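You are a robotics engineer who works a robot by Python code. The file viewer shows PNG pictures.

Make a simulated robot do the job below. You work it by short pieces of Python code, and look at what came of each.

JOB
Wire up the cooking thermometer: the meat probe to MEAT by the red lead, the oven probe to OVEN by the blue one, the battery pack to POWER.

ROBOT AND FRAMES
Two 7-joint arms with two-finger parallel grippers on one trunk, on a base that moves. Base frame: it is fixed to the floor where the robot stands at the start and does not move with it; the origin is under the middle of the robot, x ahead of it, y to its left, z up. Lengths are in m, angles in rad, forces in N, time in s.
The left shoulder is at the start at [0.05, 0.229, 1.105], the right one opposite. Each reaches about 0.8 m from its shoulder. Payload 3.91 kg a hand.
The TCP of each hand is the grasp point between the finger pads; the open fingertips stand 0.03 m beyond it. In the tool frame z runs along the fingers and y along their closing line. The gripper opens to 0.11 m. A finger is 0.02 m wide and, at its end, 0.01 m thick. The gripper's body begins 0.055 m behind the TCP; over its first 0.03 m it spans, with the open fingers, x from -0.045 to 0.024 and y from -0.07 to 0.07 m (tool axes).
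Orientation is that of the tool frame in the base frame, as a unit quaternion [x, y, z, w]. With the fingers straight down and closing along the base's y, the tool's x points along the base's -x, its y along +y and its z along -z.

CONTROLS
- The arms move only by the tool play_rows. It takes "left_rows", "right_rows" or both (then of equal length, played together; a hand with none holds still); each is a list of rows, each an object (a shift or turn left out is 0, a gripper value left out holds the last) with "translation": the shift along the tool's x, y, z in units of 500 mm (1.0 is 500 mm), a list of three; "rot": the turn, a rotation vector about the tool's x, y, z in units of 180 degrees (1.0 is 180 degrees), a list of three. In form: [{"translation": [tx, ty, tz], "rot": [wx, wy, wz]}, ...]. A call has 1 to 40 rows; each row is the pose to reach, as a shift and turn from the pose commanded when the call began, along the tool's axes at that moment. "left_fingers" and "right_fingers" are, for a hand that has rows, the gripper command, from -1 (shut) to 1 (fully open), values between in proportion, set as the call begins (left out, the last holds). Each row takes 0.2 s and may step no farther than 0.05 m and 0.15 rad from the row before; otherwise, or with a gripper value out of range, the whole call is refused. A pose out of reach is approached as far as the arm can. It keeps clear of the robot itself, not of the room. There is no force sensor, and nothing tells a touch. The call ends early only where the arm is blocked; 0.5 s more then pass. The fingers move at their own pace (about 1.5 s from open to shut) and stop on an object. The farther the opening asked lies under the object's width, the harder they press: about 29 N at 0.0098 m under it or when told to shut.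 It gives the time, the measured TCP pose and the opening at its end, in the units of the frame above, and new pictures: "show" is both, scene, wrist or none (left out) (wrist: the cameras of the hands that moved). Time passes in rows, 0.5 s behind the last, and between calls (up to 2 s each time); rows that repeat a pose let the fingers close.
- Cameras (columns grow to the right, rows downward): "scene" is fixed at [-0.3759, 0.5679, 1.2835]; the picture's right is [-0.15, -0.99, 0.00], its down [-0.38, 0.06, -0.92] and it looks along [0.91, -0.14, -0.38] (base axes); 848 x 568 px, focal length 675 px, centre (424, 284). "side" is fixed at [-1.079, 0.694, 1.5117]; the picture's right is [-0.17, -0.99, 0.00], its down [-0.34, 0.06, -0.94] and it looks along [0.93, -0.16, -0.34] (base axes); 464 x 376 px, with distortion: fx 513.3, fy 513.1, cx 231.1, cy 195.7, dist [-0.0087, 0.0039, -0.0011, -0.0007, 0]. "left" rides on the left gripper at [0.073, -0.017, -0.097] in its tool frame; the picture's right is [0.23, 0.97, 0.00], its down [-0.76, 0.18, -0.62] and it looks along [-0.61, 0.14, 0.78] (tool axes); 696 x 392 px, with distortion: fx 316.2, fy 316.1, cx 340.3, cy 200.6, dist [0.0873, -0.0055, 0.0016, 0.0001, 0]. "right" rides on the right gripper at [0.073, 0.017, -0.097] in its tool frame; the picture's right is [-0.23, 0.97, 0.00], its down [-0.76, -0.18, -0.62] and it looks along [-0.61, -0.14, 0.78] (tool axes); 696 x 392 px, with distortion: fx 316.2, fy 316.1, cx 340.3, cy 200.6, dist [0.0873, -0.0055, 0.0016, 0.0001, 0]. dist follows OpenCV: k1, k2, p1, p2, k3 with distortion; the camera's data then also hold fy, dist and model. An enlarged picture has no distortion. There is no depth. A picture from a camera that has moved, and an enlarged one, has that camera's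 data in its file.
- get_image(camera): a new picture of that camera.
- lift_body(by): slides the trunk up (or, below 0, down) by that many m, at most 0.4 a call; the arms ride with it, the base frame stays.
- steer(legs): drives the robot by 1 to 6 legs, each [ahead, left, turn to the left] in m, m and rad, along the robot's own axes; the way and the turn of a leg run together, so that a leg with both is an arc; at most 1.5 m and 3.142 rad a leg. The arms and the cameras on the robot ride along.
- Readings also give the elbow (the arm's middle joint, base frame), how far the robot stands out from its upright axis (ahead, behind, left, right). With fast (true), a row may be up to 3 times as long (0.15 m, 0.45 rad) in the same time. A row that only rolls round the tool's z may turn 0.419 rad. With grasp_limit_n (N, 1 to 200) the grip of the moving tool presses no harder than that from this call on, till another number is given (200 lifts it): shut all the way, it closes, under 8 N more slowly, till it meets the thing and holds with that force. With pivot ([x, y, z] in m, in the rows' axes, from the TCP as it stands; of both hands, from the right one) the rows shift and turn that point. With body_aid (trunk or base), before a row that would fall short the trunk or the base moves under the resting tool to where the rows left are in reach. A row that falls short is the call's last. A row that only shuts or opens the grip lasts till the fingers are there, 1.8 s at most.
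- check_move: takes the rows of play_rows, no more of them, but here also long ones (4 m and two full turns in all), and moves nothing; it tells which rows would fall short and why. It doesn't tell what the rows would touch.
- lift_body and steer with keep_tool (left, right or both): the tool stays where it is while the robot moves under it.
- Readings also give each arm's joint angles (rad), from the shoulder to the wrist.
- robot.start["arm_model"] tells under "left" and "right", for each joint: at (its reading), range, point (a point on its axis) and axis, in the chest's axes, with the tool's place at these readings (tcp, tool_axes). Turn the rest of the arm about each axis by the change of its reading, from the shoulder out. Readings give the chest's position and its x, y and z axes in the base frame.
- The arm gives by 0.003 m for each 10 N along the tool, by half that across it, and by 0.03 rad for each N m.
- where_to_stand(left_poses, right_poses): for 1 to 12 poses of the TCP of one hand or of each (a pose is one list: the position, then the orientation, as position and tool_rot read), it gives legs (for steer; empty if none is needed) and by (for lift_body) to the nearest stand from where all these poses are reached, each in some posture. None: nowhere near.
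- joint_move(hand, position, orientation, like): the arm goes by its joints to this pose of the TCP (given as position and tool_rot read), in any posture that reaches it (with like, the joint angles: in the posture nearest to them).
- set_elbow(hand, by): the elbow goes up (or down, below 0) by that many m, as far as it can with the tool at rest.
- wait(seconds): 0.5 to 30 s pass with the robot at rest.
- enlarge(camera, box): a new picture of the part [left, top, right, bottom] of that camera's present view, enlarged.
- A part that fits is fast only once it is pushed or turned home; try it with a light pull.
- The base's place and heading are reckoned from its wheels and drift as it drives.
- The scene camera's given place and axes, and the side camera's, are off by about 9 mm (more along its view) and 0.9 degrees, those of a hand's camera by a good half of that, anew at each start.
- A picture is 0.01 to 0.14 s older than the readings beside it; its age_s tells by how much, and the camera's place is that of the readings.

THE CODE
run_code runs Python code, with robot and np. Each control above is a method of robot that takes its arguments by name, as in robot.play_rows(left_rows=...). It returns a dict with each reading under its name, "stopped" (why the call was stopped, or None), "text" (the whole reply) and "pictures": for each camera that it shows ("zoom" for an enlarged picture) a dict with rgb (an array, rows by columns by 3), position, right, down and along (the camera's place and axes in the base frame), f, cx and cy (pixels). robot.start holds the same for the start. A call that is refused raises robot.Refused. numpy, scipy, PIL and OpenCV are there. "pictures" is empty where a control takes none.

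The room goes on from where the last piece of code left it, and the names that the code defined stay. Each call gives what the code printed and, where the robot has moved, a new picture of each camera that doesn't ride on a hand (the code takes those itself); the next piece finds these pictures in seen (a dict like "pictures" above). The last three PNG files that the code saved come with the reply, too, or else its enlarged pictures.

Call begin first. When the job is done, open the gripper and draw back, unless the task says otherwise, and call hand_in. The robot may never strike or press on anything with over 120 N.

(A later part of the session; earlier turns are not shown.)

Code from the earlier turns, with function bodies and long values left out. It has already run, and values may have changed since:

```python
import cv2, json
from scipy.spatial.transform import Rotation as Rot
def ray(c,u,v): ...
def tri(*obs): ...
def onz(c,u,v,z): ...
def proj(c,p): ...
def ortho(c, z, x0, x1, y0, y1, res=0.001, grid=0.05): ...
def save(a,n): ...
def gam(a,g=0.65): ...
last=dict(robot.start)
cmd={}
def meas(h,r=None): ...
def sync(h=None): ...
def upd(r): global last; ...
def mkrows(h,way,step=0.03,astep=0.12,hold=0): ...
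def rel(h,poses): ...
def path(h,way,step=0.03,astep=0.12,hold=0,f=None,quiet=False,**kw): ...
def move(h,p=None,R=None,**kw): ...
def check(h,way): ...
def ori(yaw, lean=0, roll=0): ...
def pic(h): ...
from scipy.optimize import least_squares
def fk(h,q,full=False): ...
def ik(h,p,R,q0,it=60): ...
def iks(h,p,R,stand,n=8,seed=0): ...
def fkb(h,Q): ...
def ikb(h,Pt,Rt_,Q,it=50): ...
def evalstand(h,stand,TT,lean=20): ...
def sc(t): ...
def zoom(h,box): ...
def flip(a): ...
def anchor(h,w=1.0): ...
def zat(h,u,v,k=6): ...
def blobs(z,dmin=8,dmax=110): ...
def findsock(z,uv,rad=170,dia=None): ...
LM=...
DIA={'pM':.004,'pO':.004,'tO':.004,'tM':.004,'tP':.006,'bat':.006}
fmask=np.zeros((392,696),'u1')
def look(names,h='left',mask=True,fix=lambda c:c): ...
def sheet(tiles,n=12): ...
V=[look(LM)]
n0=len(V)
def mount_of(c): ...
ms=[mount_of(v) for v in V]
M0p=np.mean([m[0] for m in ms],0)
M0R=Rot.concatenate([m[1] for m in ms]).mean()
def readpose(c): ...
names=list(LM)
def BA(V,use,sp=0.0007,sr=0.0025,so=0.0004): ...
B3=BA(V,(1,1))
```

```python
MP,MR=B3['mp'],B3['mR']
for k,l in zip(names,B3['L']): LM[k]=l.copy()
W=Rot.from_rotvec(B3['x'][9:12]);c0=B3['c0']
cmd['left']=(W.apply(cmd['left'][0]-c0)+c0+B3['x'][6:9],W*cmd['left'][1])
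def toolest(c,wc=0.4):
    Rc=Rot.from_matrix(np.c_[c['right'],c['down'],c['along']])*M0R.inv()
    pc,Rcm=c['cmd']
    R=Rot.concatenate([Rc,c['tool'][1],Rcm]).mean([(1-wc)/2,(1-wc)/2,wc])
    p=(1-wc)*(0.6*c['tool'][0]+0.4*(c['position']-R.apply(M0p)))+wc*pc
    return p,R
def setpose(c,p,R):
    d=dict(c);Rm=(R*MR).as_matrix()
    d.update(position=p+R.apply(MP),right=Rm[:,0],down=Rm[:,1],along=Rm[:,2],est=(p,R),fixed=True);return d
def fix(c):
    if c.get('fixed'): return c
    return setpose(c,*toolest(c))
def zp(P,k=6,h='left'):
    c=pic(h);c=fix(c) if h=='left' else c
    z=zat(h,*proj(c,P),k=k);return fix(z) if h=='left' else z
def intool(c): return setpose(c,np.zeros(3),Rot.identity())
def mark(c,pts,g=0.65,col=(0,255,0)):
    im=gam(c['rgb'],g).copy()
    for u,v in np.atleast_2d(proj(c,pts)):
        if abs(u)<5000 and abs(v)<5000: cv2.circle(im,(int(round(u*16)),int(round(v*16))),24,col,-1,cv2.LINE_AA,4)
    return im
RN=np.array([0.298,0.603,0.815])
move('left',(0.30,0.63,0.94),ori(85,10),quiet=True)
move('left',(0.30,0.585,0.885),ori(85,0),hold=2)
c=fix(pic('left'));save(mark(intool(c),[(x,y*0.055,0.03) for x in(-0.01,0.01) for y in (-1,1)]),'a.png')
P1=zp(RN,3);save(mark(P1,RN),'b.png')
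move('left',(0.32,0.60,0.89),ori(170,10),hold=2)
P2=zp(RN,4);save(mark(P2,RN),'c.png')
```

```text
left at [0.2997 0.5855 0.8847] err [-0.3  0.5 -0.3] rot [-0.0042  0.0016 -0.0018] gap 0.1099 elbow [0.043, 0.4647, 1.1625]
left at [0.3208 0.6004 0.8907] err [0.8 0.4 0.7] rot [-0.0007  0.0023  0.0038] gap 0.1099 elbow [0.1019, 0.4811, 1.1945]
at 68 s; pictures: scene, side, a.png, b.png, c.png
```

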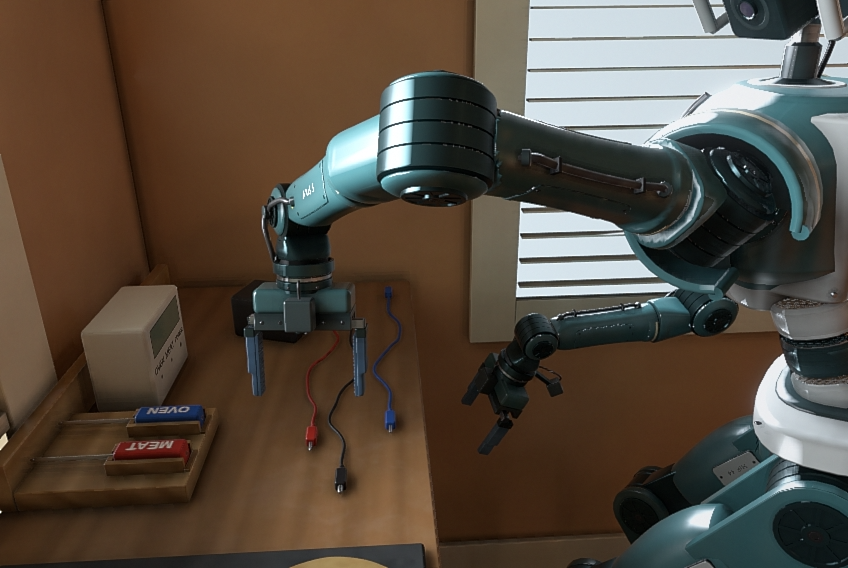

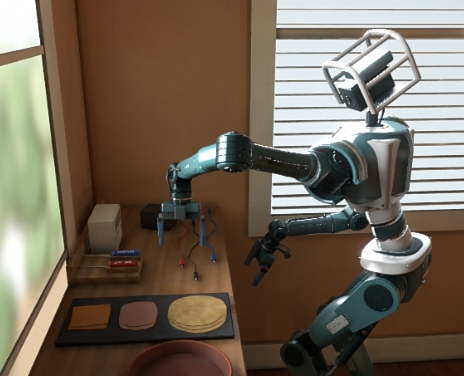

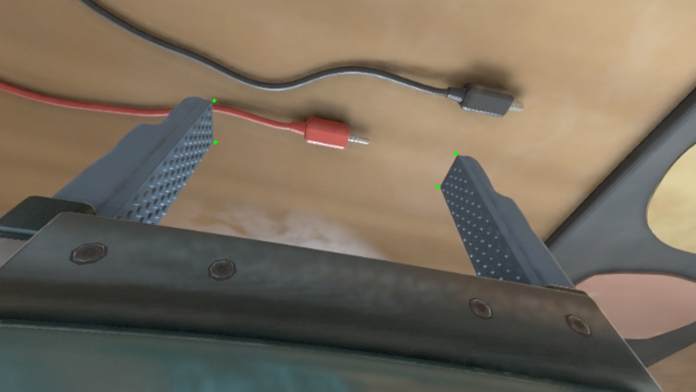

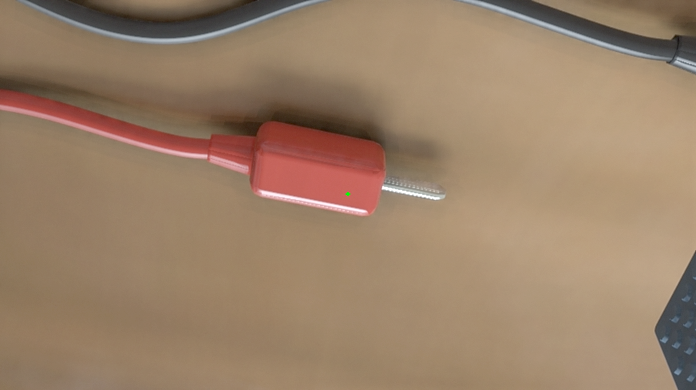

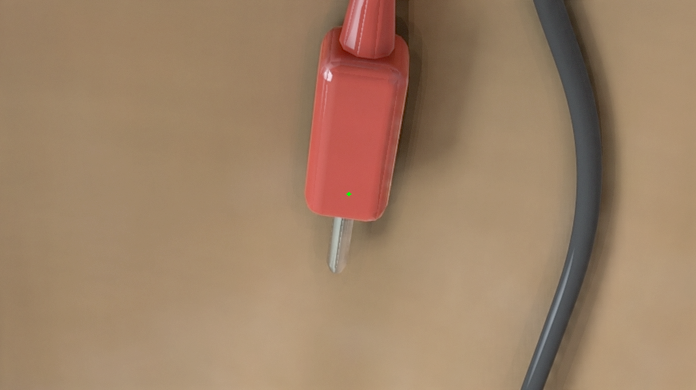

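```python
print(tri((P1,445,197),(P2,336,272)))
RN=np.array([0.300,0.603,0.818])
P2=zp(RN,3.3)
move('left',(0.30,0.60,0.90),ori(110,20),quiet=True)
move('left',(0.30,0.585,0.868),ori(85,35),hold=2)
P3=zp(RN,3)
move('left',(0.29,0.60,0.885),ori(25,10),hold=2)
P4=zp(RN,3)
save(mark(P2,RN),'a.png');save(mark(P3,RN),'b.png');save(mark(P4,RN),'c.png')
```

```text
(array([0.2773, 0.6047, 0.8077]), array([0.0001, 0.0001]))
left at [0.3012 0.5842 0.8677] err [ 1.2 -0.8 -0.3] rot [-0.0014  0.0004  0.0014] gap 0.1099 elbow [0.0225, 0.4549, 1.1541]
left at [0.2901 0.5996 0.8854] err [ 0.1 -0.4  0.4] rot [ 0.0044  0.0012 -0.003 ] gap 0.1099 elbow [0.0062, 0.4447, 1.1552]
at 74 s; pictures: scene, side, a.png, b.png, c.png
```

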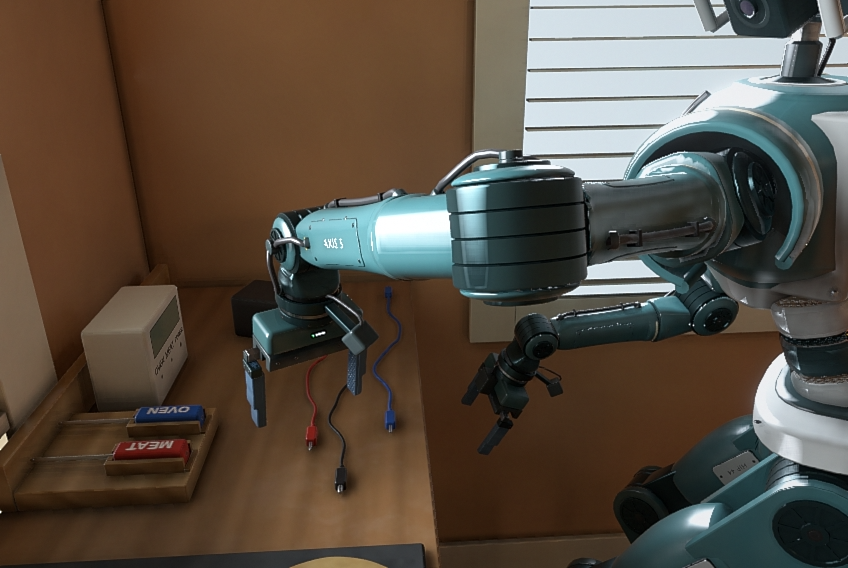

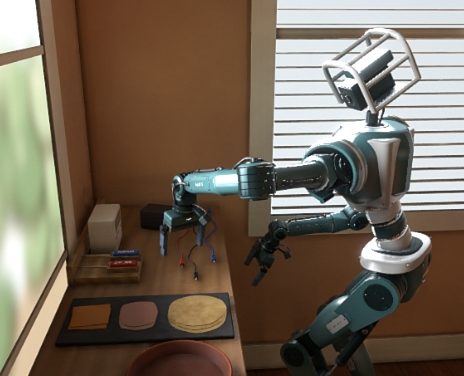

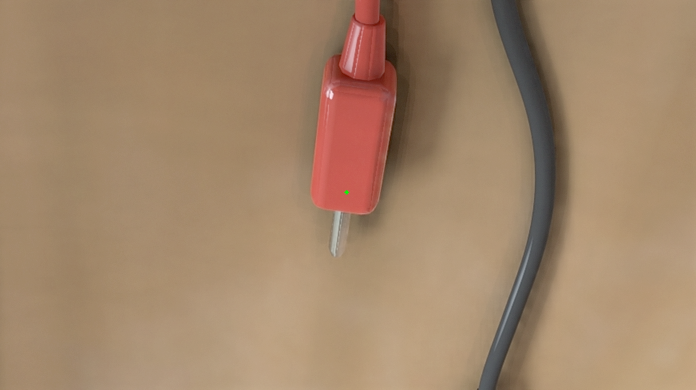

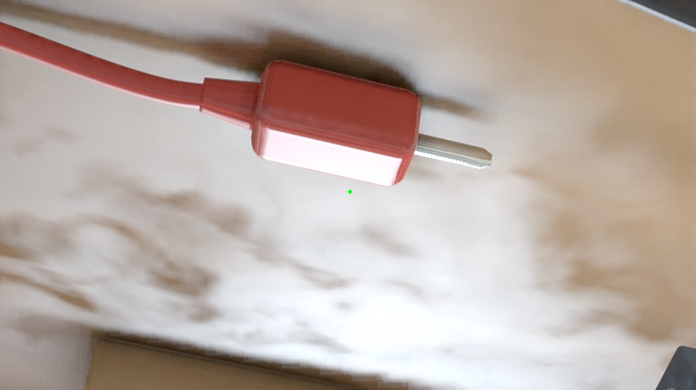

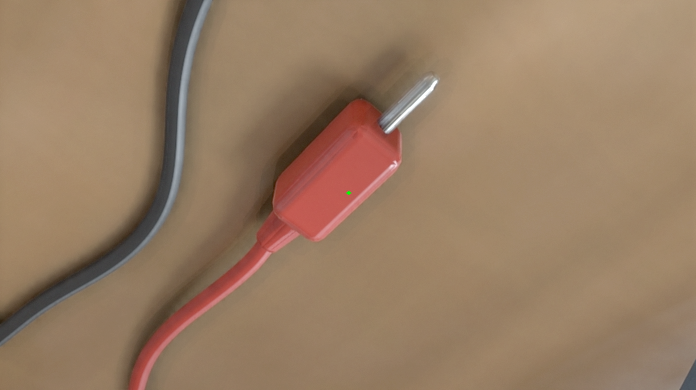

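```python
from scipy.spatial import ConvexHull
from scipy.ndimage import map_coordinates
_s=np.array([[np.cos(a)*np.cos(b),np.sin(a)*np.cos(b),np.sin(b)] for a in np.linspace(0,np.pi/2,6) for b in np.linspace(0,np.pi/2,6)])
_sg=np.array([[i,j,k] for i in(-1,1) for j in(-1,1) for k in(-1,1)])
_a=np.linspace(0,2*np.pi,24,endpoint=False)
def ring(x,r): return np.c_[np.full(24,x),r*np.cos(_a),r*np.sin(_a)]
def plugparts(D):
    L,w,h,r,lp,rp,rt,lt,lb,rb1,rb2=D
    body=np.vstack([(np.array([L/2-r,w/2-r,h/2-r])+r*_s)*g for g in _sg])-[L/2,0,0]
    pin=np.vstack([ring(0,rp),ring(lp-lt,rp),ring(lp,rt)])
    boot=np.vstack([ring(-L,rb1),ring(-L-lb,rb2)])
    return [body,pin,boot]
def pj(c,P):
    q=P-c['position'];z=q@c['along'];return np.c_[q@c['right']/z*c['f']+c['cx'],q@c['down']/z*c['f']+c['cy']]
def feat(c):
    a=cv2.GaussianBlur(gam(c['rgb'],0.6).astype('f4'),(0,0),0.9);s=a.sum(2,keepdims=True)+20
    return np.concatenate([a/s*450,np.log(s)*45],2)
def edges(c,F,hulls,rng,mask=None,ds=4):
    out=[];H=[ConvexHull(u) for u in hulls]
    for k,(u,hh) in enumerate(zip(hulls,H)):
        poly=u[hh.vertices];seg=np.roll(poly,-1,0)-poly;ln=np.linalg.norm(seg,axis=1);cs=np.r_[0,np.cumsum(ln)]
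        s=np.arange(0,cs[-1],ds if k!=1 else ds/2);i=np.searchsorted(cs,s,'right')-1
        P=poly[i]+seg[i]*((s-cs[i])/ln[i])[:,None];N=np.c_[seg[i,1],-seg[i,0]]/ln[i,None]
        ok=(P[:,0]>rng+2)&(P[:,0]<F.shape[1]-rng-3)&(P[:,1]>rng+2)&(P[:,1]<F.shape[0]-rng-3)
        for j,h2 in enumerate(H):
            if j!=k: ok&=(P@h2.equations[:,:2].T+h2.equations[:,2]).max(1)>3
        if mask is not None: ok&=~mask(P,k)
        P,N=P[ok],N[ok]
        if not len(P): continue
        t=np.arange(-rng-1,rng+1.01,0.5);Q=P[:,None]+N[:,None]*t[None,:,None]
        pr=np.stack([map_coordinates(F[...,ch],[Q[...,1],Q[...,0]],order=1) for ch in range(F.shape[2])],2)
        g=np.linalg.norm(pr[:,4:]-pr[:,:-4],axis=2);tt=t[2:-2]
        gw=np.sqrt(g)*np.exp(-0.5*(tt/rng/1.0)**2)
        pk=np.zeros_like(g,bool);pk[:,1:-1]=(g[:,1:-1]>=g[:,2:])&(g[:,1:-1]>=g[:,:-2])
        m=(gw*pk).argmax(1).clip(1,len(tt)-2);ar=np.arange(len(P))
        a,b,c_=g[ar,m-1],g[ar,m],g[ar,m+1];off=(0.5*(a-c_)/np.minimum(a-2*b+c_,-1e-6)).clip(-1,1)*0.5
        good=(b>4)&pk[ar,m]
        out.append((k,N[good],(P+N*(tt[m]+off)[:,None])[good]))
    return out
def fitplug(views,p,R,D,freeD=False,rngs=(14,9,6,4,3,3),prior=None,shift=0,masks=None,use=(0,1,2)):
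    Fs=[feat(c) for c in views];D=np.array(D,float);sh=np.zeros((len(views),2));p=np.array(p,float)
    for rng in rngs:
        parts=plugparts(D)
        E=[[e for e in edges(c,F,[pj(c,R.apply(q)+p)+s for q in parts],rng,None if masks is None else masks[i]) if e[0] in use] for i,(c,F,s) in enumerate(zip(views,Fs,sh))]
        def un(x): return p+x[:3],R*Rot.from_rotvec(x[3:6]*100),D+(x[6:17] if freeD else 0),sh+(x[17:].reshape(-1,2)*5000 if shift else 0)
        def f(x):
            p_,R_,D_,s_=un(x);pp=[R_.apply(q)+p_ for q in plugparts(D_)];r=[]
            for c,Ei,s in zip(views,E,s_):
                for k,N,P in Ei: r.append(((N@(pj(c,pp[k])+s).T).max(1)-(N*P).sum(1)))
            r.append(x[6:17]*2000);r.append(x*10)
            if shift: r.append((s_/shift).ravel()*0.7)
            if prior: r.append(prior(p_,R_))
            return np.concatenate(r)
        s=least_squares(f,np.zeros(17+2*len(views)),x_scale=1e-4,diff_step=None,loss='soft_l1',f_scale=0.7,max_nfev=25)
        p,R,D,sh=un(s.x)
    return dict(p=p,R=R,D=D,sh=sh,E=E,rms=np.median(np.abs(s.fun)))
def drawplug(c,p,R,D,sh=0,E=None,g=0.65,crop=None):
    im=gam(c['rgb'],g).copy();us=[]
    for q in plugparts(D):
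        u=pj(c,R.apply(q)+p)+sh;us.append(u);cv2.polylines(im,[np.round(u[ConvexHull(u).vertices]*16).astype('i4')],True,(0,255,0),1,cv2.LINE_AA,4)
    if crop:
        m=np.vstack(us);m=(m.min(0)+m.max(0))/2;im=cv2.getRectSubPix(im,(crop,crop),(float(m[0]),float(m[1])))
    return im
def yawR(y): return Rot.from_euler('z',y,degrees=True)
tip,e=tri((P1,445,197),(P2,336,255),(P3,491,160),(P4,436,77));be,e2=tri((P1,209,146),(P2,368,19),(P3,202,95),(P4,264,243));print(tip,e,be,e2,np.linalg.norm(tip-be))
yw=np.degrees(np.arctan2(*(tip-be)[1::-1]));print(yw)
D0=np.array([26,13,13,2,12.5,1.75,0.9,1.5,9,3.8,2.7])/1000
F=fitplug([P1,P2,P3,P4],tip-yawR(yw).apply([0.0125,0,0]),yawR(yw),D0,freeD=True,shift=4)
print(F['p'],F['R'].as_euler('ZYX',degrees=True),F['D']*1000,F['sh'],F['rms'])
save(np.hstack([drawplug(c,F['p'],F['R'],F['D'],s,crop=330) for c,s in zip([P1,P2,P3,P4],F['sh'])]),'a.png')
```

```text
[0.277  0.6048 0.8066] [0.0005 0.0002 0.0006 0.0003] [0.3267 0.6007 0.8067] [0.0002 0.0003 0.0004 0.0004] 0.049847983705806405
175.29955816324215
[0.2941 0.6068 0.8034] [171.4586   3.9483  -5.3669] [26.9287 11.9115 13.0795  2.6336 14.7517  1.467   0.2324  1.9742  7.8817  4.0585  1.2676] [[ 16.1656  -5.3141]
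 [  9.7642  22.1088]
 [ 19.5756   4.2593]
 [ -3.8205 -14.7727]] 0.6444411067217359
at 74 s; pictures: a.png
```

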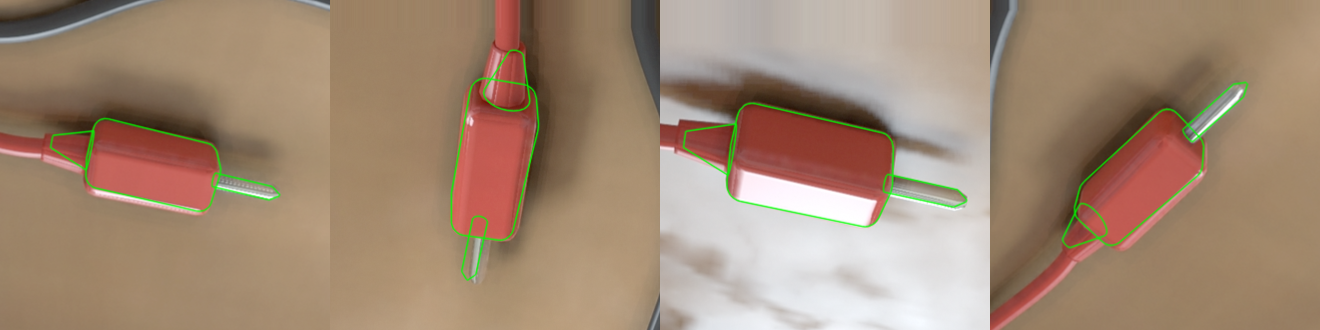

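```python
def softl(r,s=0.7): return np.sign(r)*np.sqrt(s*s*np.log1p((r/s)**2))
def fitplug(views,p,R,D,freeD=False,rngs=(10,7,5,4,3,3),prior=None,shift=0,masks=None,use=(0,1,2),sh0=None):
    Fs=[feat(c) for c in views];D=np.array(D,float);sh=np.zeros((len(views),2)) if sh0 is None else sh0.copy();p=np.array(p,float)
    for rng in rngs:
        parts=plugparts(D)
        E=[[e for e in edges(c,F,[pj(c,R.apply(q)+p)+s for q in parts],rng,None if masks is None else masks[i]) if e[0] in use] for i,(c,F,s) in enumerate(zip(views,Fs,sh))]
        def un(x): return p+x[:3],R*Rot.from_rotvec(x[3:6]*100),D+(x[6:17] if freeD else 0),sh+(x[17:].reshape(-1,2)*5000 if shift else 0)
        def f(x,raw=False):
            p_,R_,D_,s_=un(x);pp=[R_.apply(q)+p_ for q in plugparts(D_)];r=[]
            for c,Ei,s in zip(views,E,s_):
                us=[pj(c,q)+s for q in pp]
                for k,N,P in Ei: r.append(((N@us[k].T).max(1)-(N*P).sum(1)))
            r=np.concatenate(r)
            if raw: return r
            r=[softl(r,max(0.8,rng/4)),x[6:17]*5000,x*10]
            if shift: r.append((s_/shift).ravel()*3)
            if prior: r.append(prior(p_,R_))
            return np.concatenate(r)
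        s=least_squares(f,np.zeros(17+2*len(views)),x_scale=1e-4,max_nfev=20)
        rr=f(s.x,True);p,R,D,sh=un(s.x)
    return dict(p=p,R=R,D=D,sh=sh,E=E,rms=np.median(np.abs(rr)),n=len(rr))
ax=(tip-be)/np.linalg.norm(tip-be)
for s in [12,13,14,15,40,41,42,43]: print(s,proj(P3,tip-ax*s/1000),proj(P1,tip-ax*s/1000))
D0=np.array([28,13,13,2,13.8,1.75,0.9,1.5,8,4,2.7])/1000
VV=[P1,P2,P3,P4]
F=fitplug(VV,tip-yawR(yw).apply([D0[4],0,0]),yawR(yw),D0,shift=3,rngs=(8,6))
F=fitplug(VV,F['p'],F['R'],D0,freeD=True,shift=3,sh0=F['sh'],rngs=(6,5,4,3,3))
print(F['p'],F['R'].as_euler('ZYX',degrees=True),F['D']*1000,F['sh'],F['rms'])
save(np.hstack([drawplug(c,F['p'],F['R'],F['D'],s,crop=330) for c,s in zip([P1,P2,P3,P4],F['sh'])]),'a.png')
```

```text
12 [421.7489 147.4949] [390.2082 183.3268]
13 [416.0543 146.1711] [385.5644 182.3697]
14 [410.3503 144.8451] [380.9142 181.4112]
15 [404.6369 143.517 ] [376.2576 180.4514]
40 [258.6788 109.5874] [257.7471 156.0243]
41 [252.7127 108.2005] [252.9212 155.0296]
42 [246.7366 106.8113] [248.0886 154.0336]
43 [240.7504 105.4197] [243.2493 153.0361]
[0.2908 0.6038 0.8062] [175.6433  -0.0465   1.4338] [27.2414 13.1906 13.0124  3.2793 13.745   1.5149  0.8548  1.6164  8.6603  3.9855  2.8015] [[-1.0354  0.1907]
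 [ 0.7422  1.3564]
 [ 1.2606 -1.6231]
 [-1.1998  0.0012]] 0.41540183332696756
at 74 s; pictures: a.png
```

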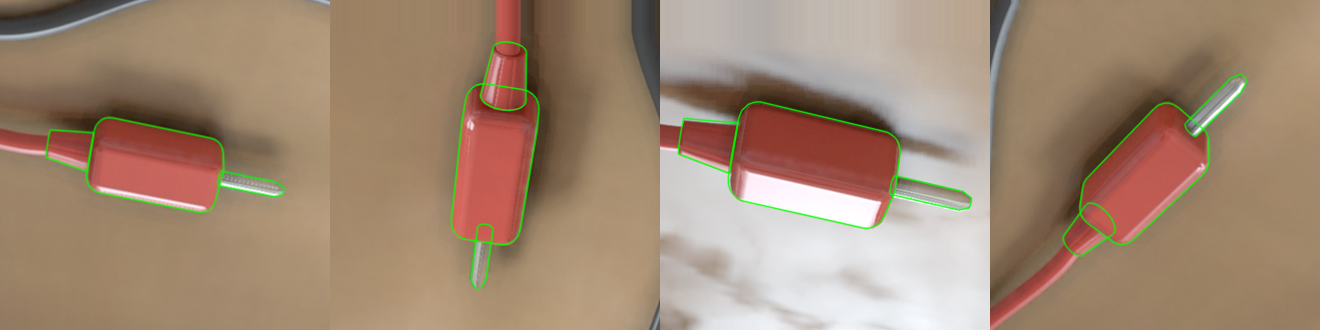

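```python
DJ=F['D'].copy();DJ[5]=0.00165
def gapf(g): return g/0.055-1
def grasp_pose(p,yaw,lean=10,back=0.0155,ztip=0.8032):
    R=ori(yaw,lean);t=p+yawR(yaw).apply([-back,0,0]);t[2]=ztip
    return t-R.apply([0,0,0.03]),R
PL=F
yaw=PL['R'].as_euler('ZYX',degrees=True)[0]
gp,gR=grasp_pose(PL['p'],yaw)
move('left',gp+[0,0,0.05],ori(100,10),f=gapf(0.026),quiet=True)
move('left',gp+[0,0,0.02],gR,hold=3)
print(last['left_joint angles'])
z1=zp(PL['p'],3);save(drawplug(z1,PL['p'],PL['R'],DJ),'a.png')
c=fix(pic('left'));save(gam(c['rgb']),'b.png')
```

```text
left at [0.3128 0.6021 0.8522] err [ 1.3322 -0.127  -0.5442] rot [-0.0007  0.0019 -0.0022] gap 0.0261 elbow [0.132, 0.4798, 1.2145]
[-0.883, 2.224, 0.328, 1.681, 1.892, -1.075, 2.688]
at 80 s; pictures: scene, side, a.png, b.png
```

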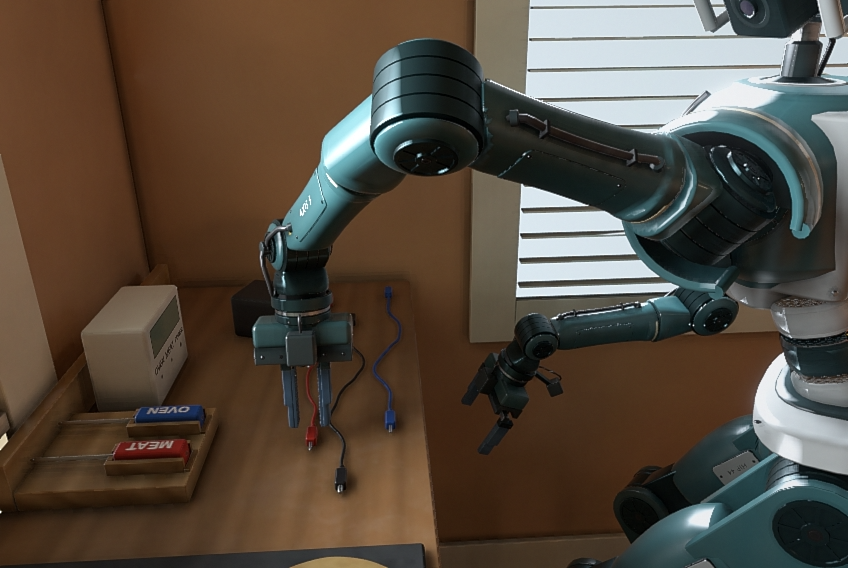

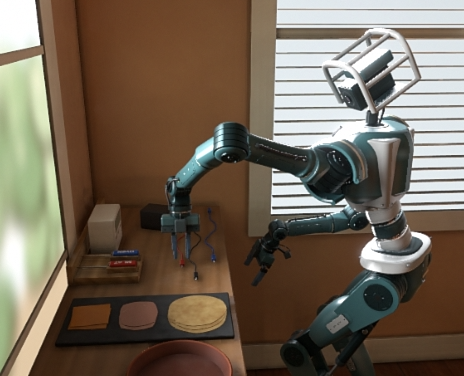

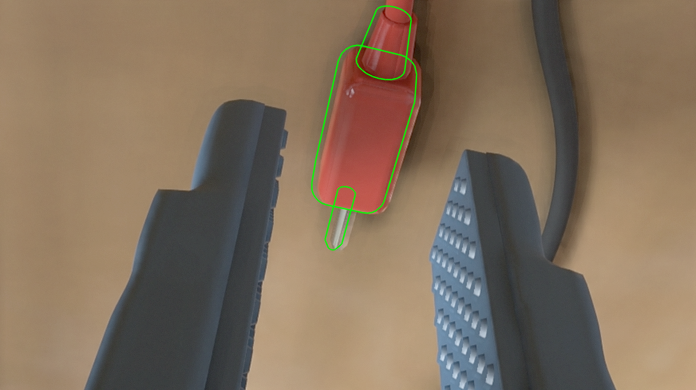

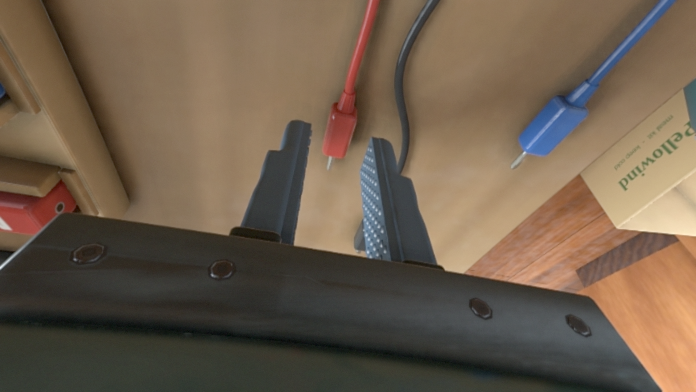

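```python
move('left',gp,gR,step=0.008,hold=3)
z1=zp(PL['p'],3);save(drawplug(z1,PL['p'],PL['R'],DJ),'a.png')
F1=fitplug([z1],PL['p'],PL['R'],DJ,prior=lambda p,R:np.r_[(p[2]-0.8062)/0.0001,R.as_euler('ZYX')[1:]/0.002])
p_,R_=z1['est'];print('pre-close in tool',R_.inv().apply(F1['p']-p_),F1['R'].as_euler('ZYX',degrees=True),F1['rms'])
move('left',f=-1,hold=6)
z2=zp(PL['p'],3);save(drawplug(z2,PL['p'],PL['R'],DJ),'b.png')
zs=zp(PL['p'],6,'scene');save(gam(zs['rgb']),'c.png')
```

```text
left at [0.3112 0.6022 0.8324] err [-0.2678 -0.027  -0.3442] rot [-0.0009  0.0019 -0.0042] gap 0.0261 elbow [0.1392, 0.4861, 1.2061]
pre-close in tool [-0.0162  0.001   0.0298] [176.3549   0.0267  -0.0309] 0.48088005370755127
left at [0.3112 0.6022 0.8325] err [-0.2678 -0.027  -0.2442] rot [-0.0005 -0.0001  0.0017] gap 0.012 elbow [0.1392, 0.4861, 1.2061]
at 83 s; pictures: scene, side, a.png, b.png, c.png
```

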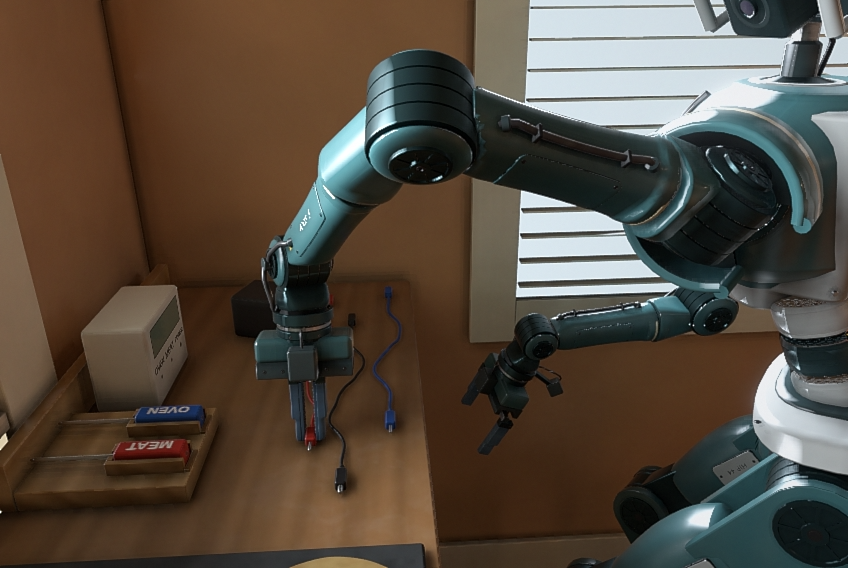

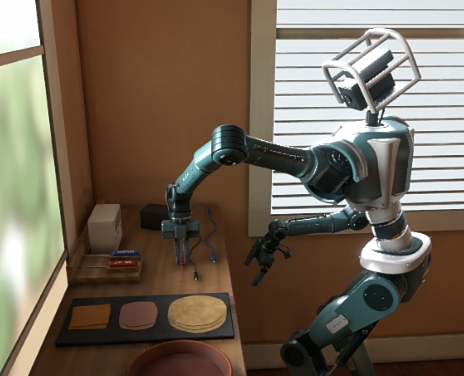

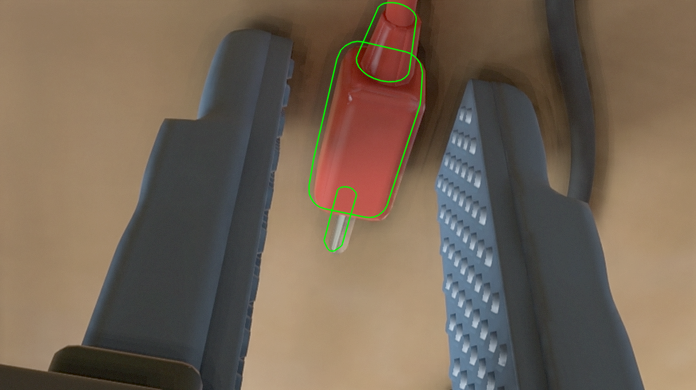

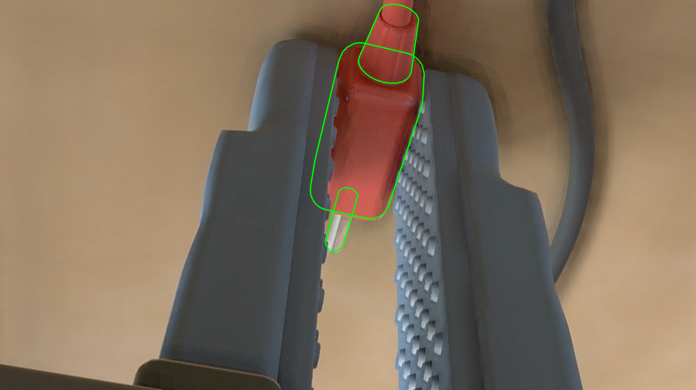

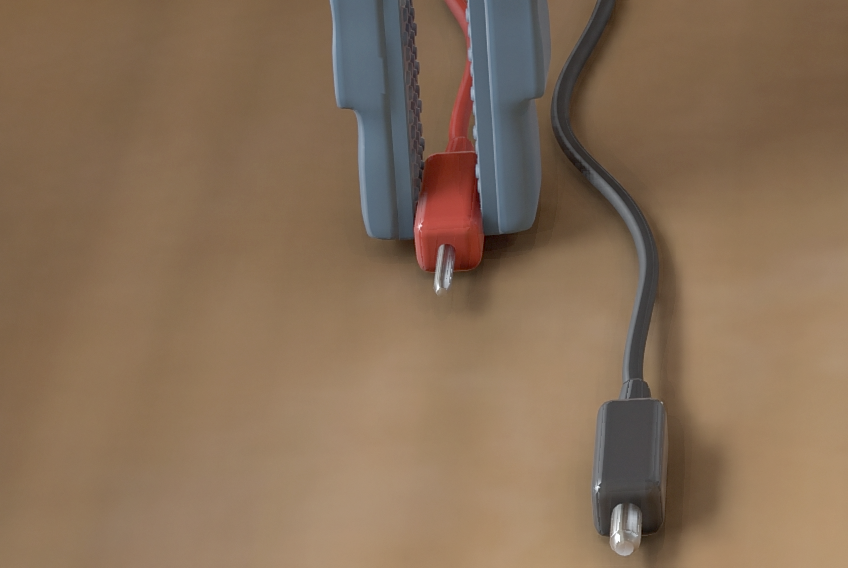

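```python
def plug_in_tool(Fp,pose): return pose[1].inv().apply(Fp['p']-pose[0]),pose[1].inv()*Fp['R']
HP,HR=plug_in_tool(F1,z1['est']);HP[1]=0.0003;HR=ori(0,10).inv()
print(HP)
def handzoom(k=5):
    c=intool(pic('left'));return zat('left',*proj(c,HP+HR.apply([-0.008,0,0])),k=k)
h0=handzoom()
move('left',gp+[-0.005,0,0.035],step=0.01,hold=1)
h1=handzoom()
path('left',[((0.22,0.612,0.872),ori(173,10)),((0.135,0.615,0.872),ori(172,10))],step=0.012,hold=2)
h2=handzoom()
save(np.hstack([drawplug(intool(h),HP,HR,DJ)[:,170:520] for h in (h0,h1,h2)]),'a.png')
```

```text
[-0.0162  0.0003  0.0298]
left at [0.3067 0.6016 0.8667] err [ 0.2322 -0.627  -1.0442] rot [-0.0005 -0.0001  0.0017] gap 0.012 elbow [0.1208, 0.4767, 1.2171]
left at [0.1347 0.6153 0.8728] err [-0.3  0.3  0.8] rot [-0.0017  0.0022  0.0032] gap 0.012 elbow [-0.0072, 0.4137, 1.2104]
at 88 s; pictures: scene, side, a.png
```

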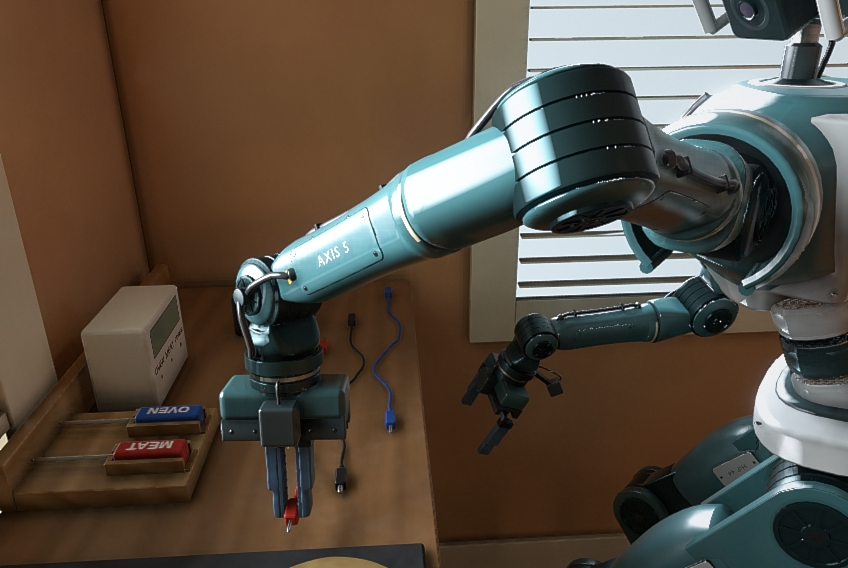

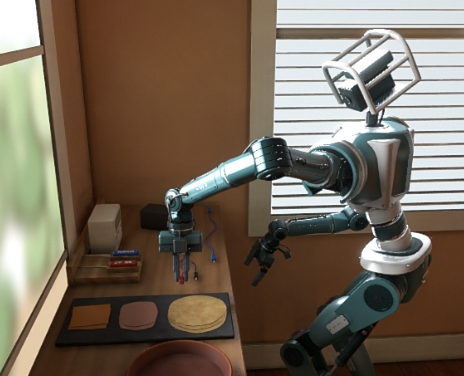

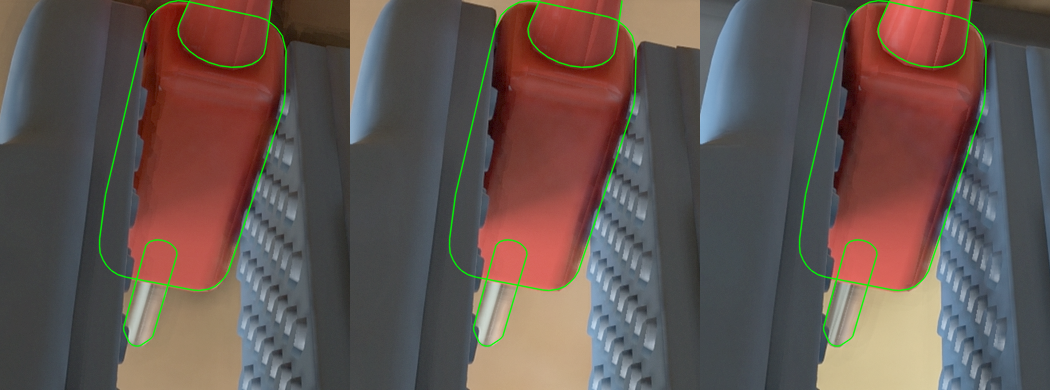

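```python
def tip_tool(): return HP+HR.apply([DJ[4],0,0])
def ins_pose(S,yaw,along,lat=0,up=0,pitch=0):
    # pin tip at socket + along*axis + lat*left + up*z
    Rp=yawR(yaw)*Rot.from_euler('y',pitch,degrees=True);R=Rp*HR.inv()
    t=np.array(S)+yawR(yaw).apply([along,lat,up]);return t-R.apply(tip_tool()),R
save(gam(ortho(fix(V[18]),0.846,0.21,0.37,0.70,0.88,res=0.00025,grid=0.02)),'c.png')
YP=84.7
p,R=ins_pose(LM['pM'],YP,-0.03,0,0.008)
path('left',[((0.2,0.635,0.875),ori(130,10)),(p,R)],step=0.012,astep=0.1)
move('left',*ins_pose(LM['pM'],YP,-0.012,-0.002,0),step=0.006,hold=3)
zw=zp(LM['pM'],6);zs=zp(LM['pM'],6,'scene')
pe,Re=zw['est'];save(mark(zw,[LM['pM'],pe+Re.apply(tip_tool())]),'a.png');save(mark(zs,[LM['pM'],pe+Re.apply(tip_tool())]),'b.png')
```

```text
left at [0.2474 0.6718 0.8706] err [ 0.6262 -0.5948  0.4019] rot [0.0055 0.0005 0.0031] gap 0.012 elbow [0.0345, 0.4527, 1.1755]
left at [0.2512 0.6889 0.8624] err [ 0.7721 -1.2331  0.2019] rot [ 0.004  -0.0011  0.0058] gap 0.012 elbow [0.0535, 0.4676, 1.179]
at 93 s; pictures: scene, side, c.png, a.png, b.png
```

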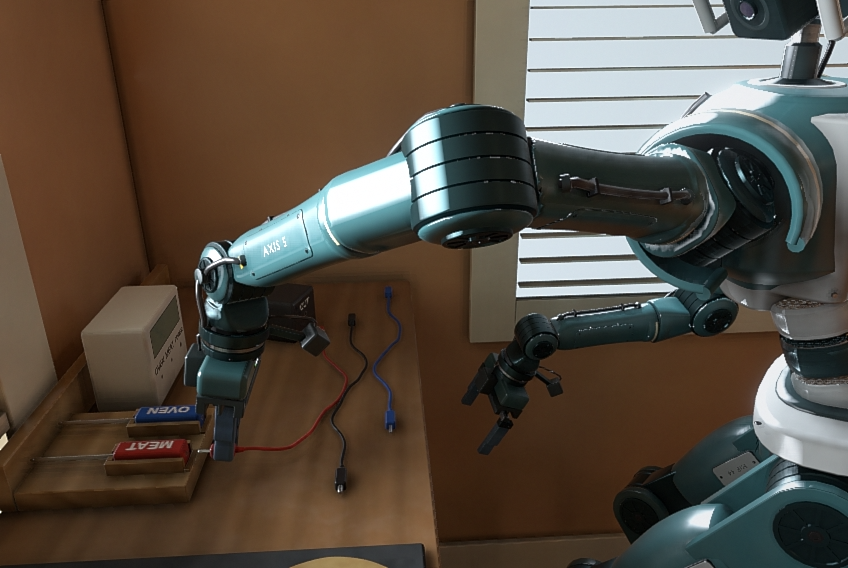

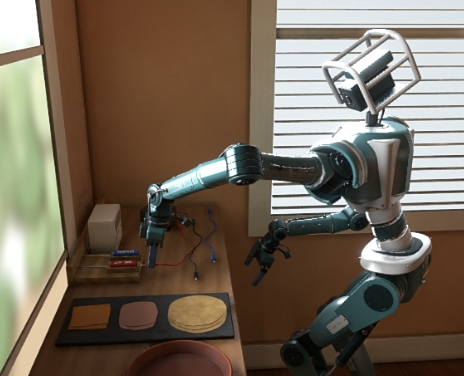

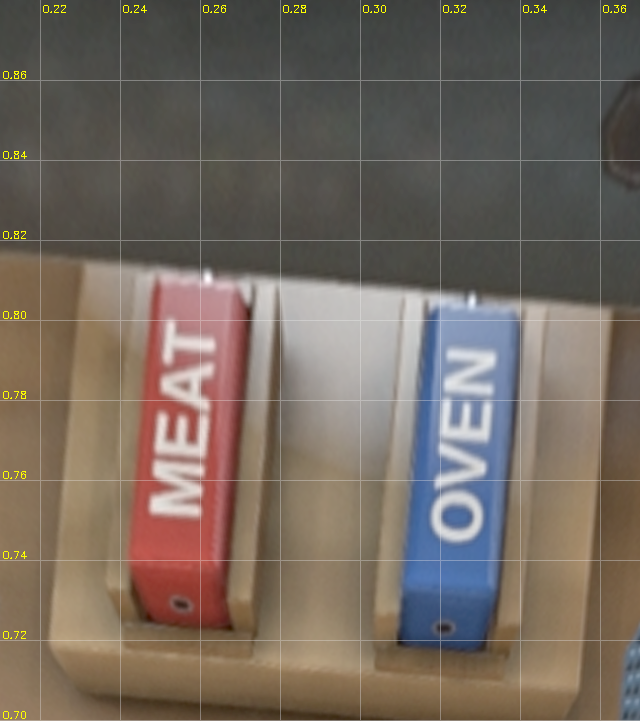

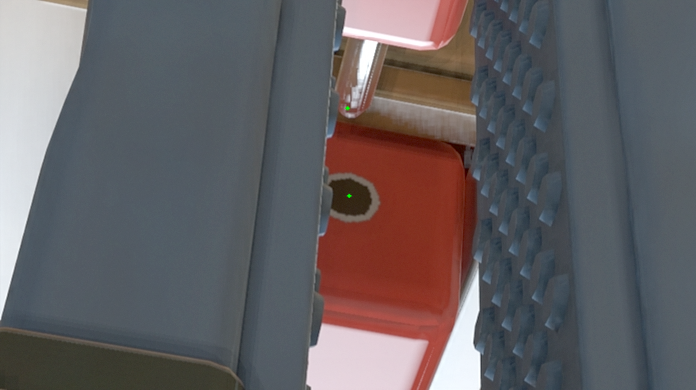

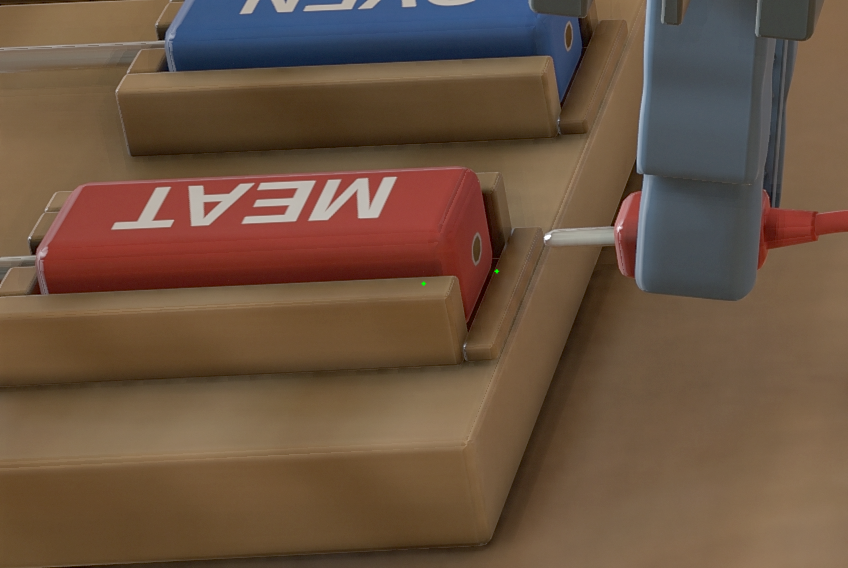

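```python
def reloff(S,yaw,*obs):
    # obs: (cam, socket uv, tip uv) -> tip-socket in socket axes (along, left, up)
    def f(d):
        P=np.array(S)+yawR(yaw).apply(d/1000)
        return np.concatenate([((proj(c,P)-proj(c,S))-(np.array(t)-np.array(s)))*((S-c['position'])@c['along'])/c['f']*1000 for c,s,t in obs])
    s=least_squares(f,np.zeros(3),diff_step=1e-3,x_scale=1,jac='3-point');return s.x,s.fun
def reloff(S,yaw,*obs):
    def f(d):
        P=np.array(S)+yawR(yaw).apply(d/1000)
        return np.concatenate([((proj(c,P)-proj(c,S))-(np.array(t)-np.array(s)))*((S-c['position'])@c['along'])/c['f']*1000 for c,s,t in obs])
    d=np.zeros(3)
    for i in range(5):
        r=f(d);J=np.array([(f(d+e*0.5)-f(d-e*0.5)) for e in np.eye(3)]).T;d=d-np.linalg.lstsq(J,r,rcond=None)[0]
    return d,f(d)
print(reloff(LM['pM'],YP,(zw,(351,197),(353,111)),(zs,(477,248),(544,238))))
def crop(c,uv,w=200,h=200,k=3,g=0.65,pts=()):
    l,t=int(uv[0]-w/2),int(uv[1]-h/2);l=min(max(l,0),c['rgb'].shape[1]-w);t=min(max(t,0),c['rgb'].shape[0]-h)
    im=cv2.resize(gam(c['rgb'][t:t+h,l:l+w],g),None,fx=k,fy=k,interpolation=cv2.INTER_CUBIC)
    for u in range((l//20+1)*20,l+w,20):
        x=int((u-l+0.5)*k);cv2.line(im,(x,0),(x,7),(255,255,0));cv2.putText(im,str(u),(x-11,19),0,0.36,(255,255,0));cv2.line(im,(x,h*k-7),(x,h*k),(255,255,0))
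    for v in range((t//20+1)*20,t+h,20):
        y=int((v-t+0.5)*k);cv2.line(im,(0,y),(7,y),(255,255,0));cv2.putText(im,str(v),(8,y+4),0,0.36,(255,255,0));cv2.line(im,(w*k-7,y),(w*k,y),(255,255,0))
    for u,v in pts: cv2.circle(im,(int((u-l+0.5)*k*16),int((v-t+0.5)*k*16)),30,(0,255,0),-1,cv2.LINE_AA,4)
    return im
SOFF=np.array([477,248])-proj(zs,LM['pM'])
def two(S,name='a.png'):
    global zw,zs
    zw=zp(S,6);zs=zp(S,6,'scene');pe,Re=zw['est'];tp=pe+Re.apply(tip_tool())
    pw=proj(zw,[S,tp]);ps=proj(zs,[S,tp])+SOFF
    print('pred wrist',pw.round(1).tolist(),'scene',ps.round(1).tolist())
    bw=findsock(zw,pw[0],30);bs=findsock(zs,ps[0],30);print('found',bw,bs)
    save(np.hstack([crop(zw,pw.mean(0),pts=pw),crop(zs,ps.mean(0),pts=ps)]),name)
move('left',*ins_pose(LM['pM'],YP,-0.004,0,0),step=0.003,hold=3)
two(LM['pM'])
```

```text
(array([-11.369 ,  -2.1285,  -0.1537]), array([-0.1022,  0.2036,  0.1635,  0.1756]))
left at [0.2495 0.6966 0.8616] err [ 0.3246 -1.6836 -0.5981] rot [0.0042 0.0017 0.006 ] gap 0.012 elbow [0.0571, 0.47, 1.1792]
pred wrist [[345.6, 193.4], [352.9, 161.5]] scene [[477.0, 248.0], [503.2, 245.7]]
found None [476.5635 247.6654  19.5342   6.0344  49.5   ]
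at 95 s; pictures: scene, side, a.png
```

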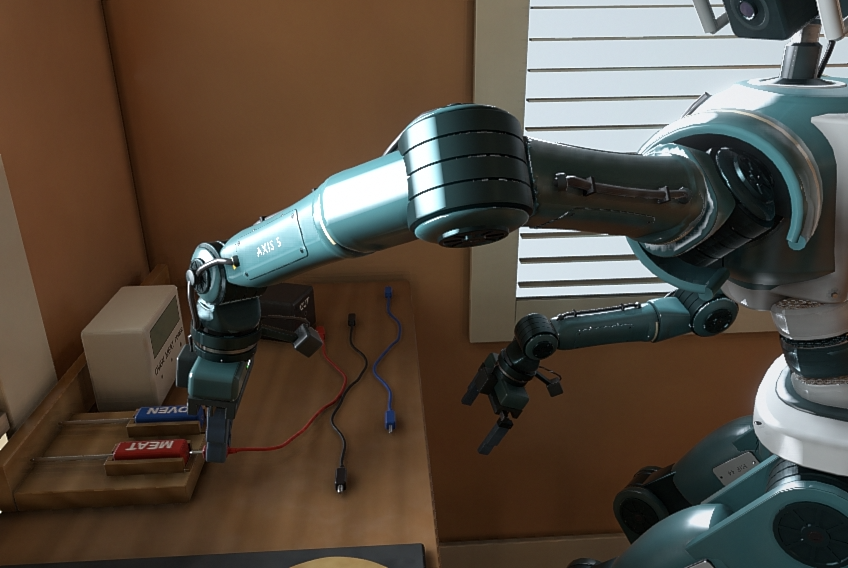

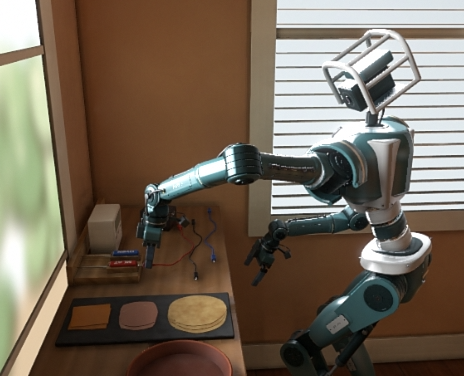

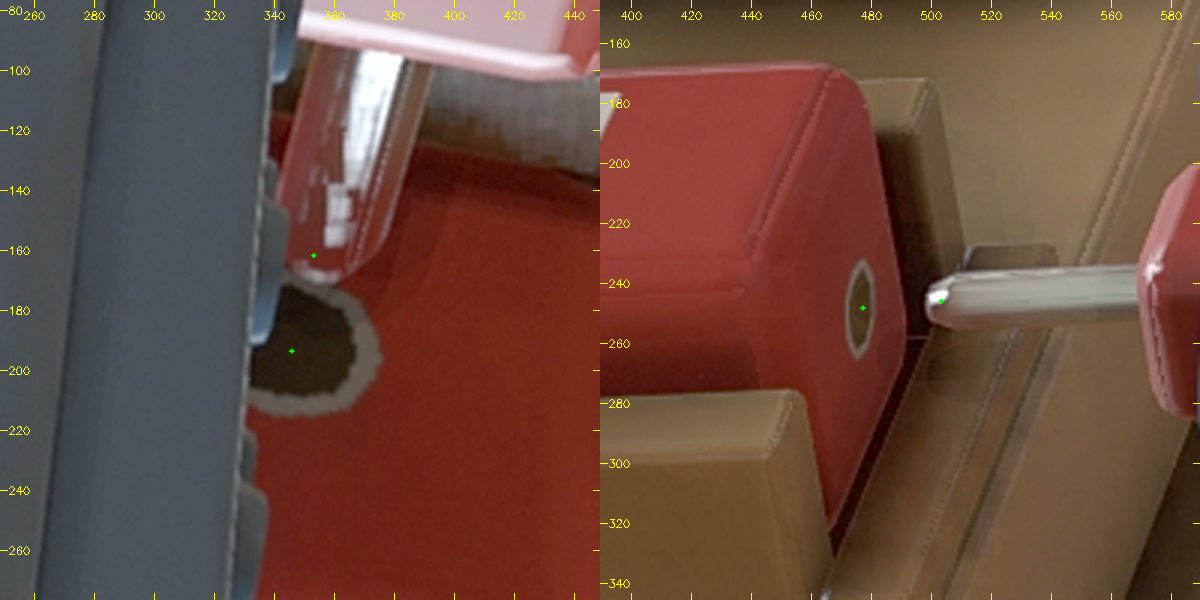

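```python
d,e=reloff(LM['pM'],YP,(zw,(345,192.5),(357,162)),(zs,(476.6,247.7),(499.5,246)));print(d,e)
def nudge(yaw,along=0,lat=0,up=0,step=0.001,hold=2,**kw):
    return move('left',cmd['left'][0]+yawR(yaw).apply(np.array([along,lat,up])/1000),step=step,hold=hold,**kw)
nudge(YP,2,-d[1],-d[2])
two(LM['pM'],'a.png')
nudge(YP,6)
two(LM['pM'],'b.png');save(gam(zs['rgb']),'c.png')
```

```text
[-4.2332  0.2099  0.1553] [-0.0877  0.1776  0.1376  0.1473]
left at [0.2488 0.6999 0.8614] err [-0.7691 -0.3557 -0.6428] rot [ 0.004  -0.0011  0.0058] gap 0.012 elbow [0.059, 0.468, 1.1783]
pred wrist [[345.0, 193.6], [352.9, 173.4]] scene [[477.0, 248.0], [489.3, 251.4]]
found None None
left at [0.2508 0.7048 0.8616] err [ 0.6767 -1.4301 -0.4428] rot [0.0042 0.0017 0.006 ] gap 0.012 elbow [0.0649, 0.4731, 1.1812]
pred wrist [[345.8, 194.8], [335.4, 218.0]] scene [[477.0, 248.0], [458.1, 248.4]]
found None None
at 97 s; pictures: scene, side, a.png, b.png, c.png
```

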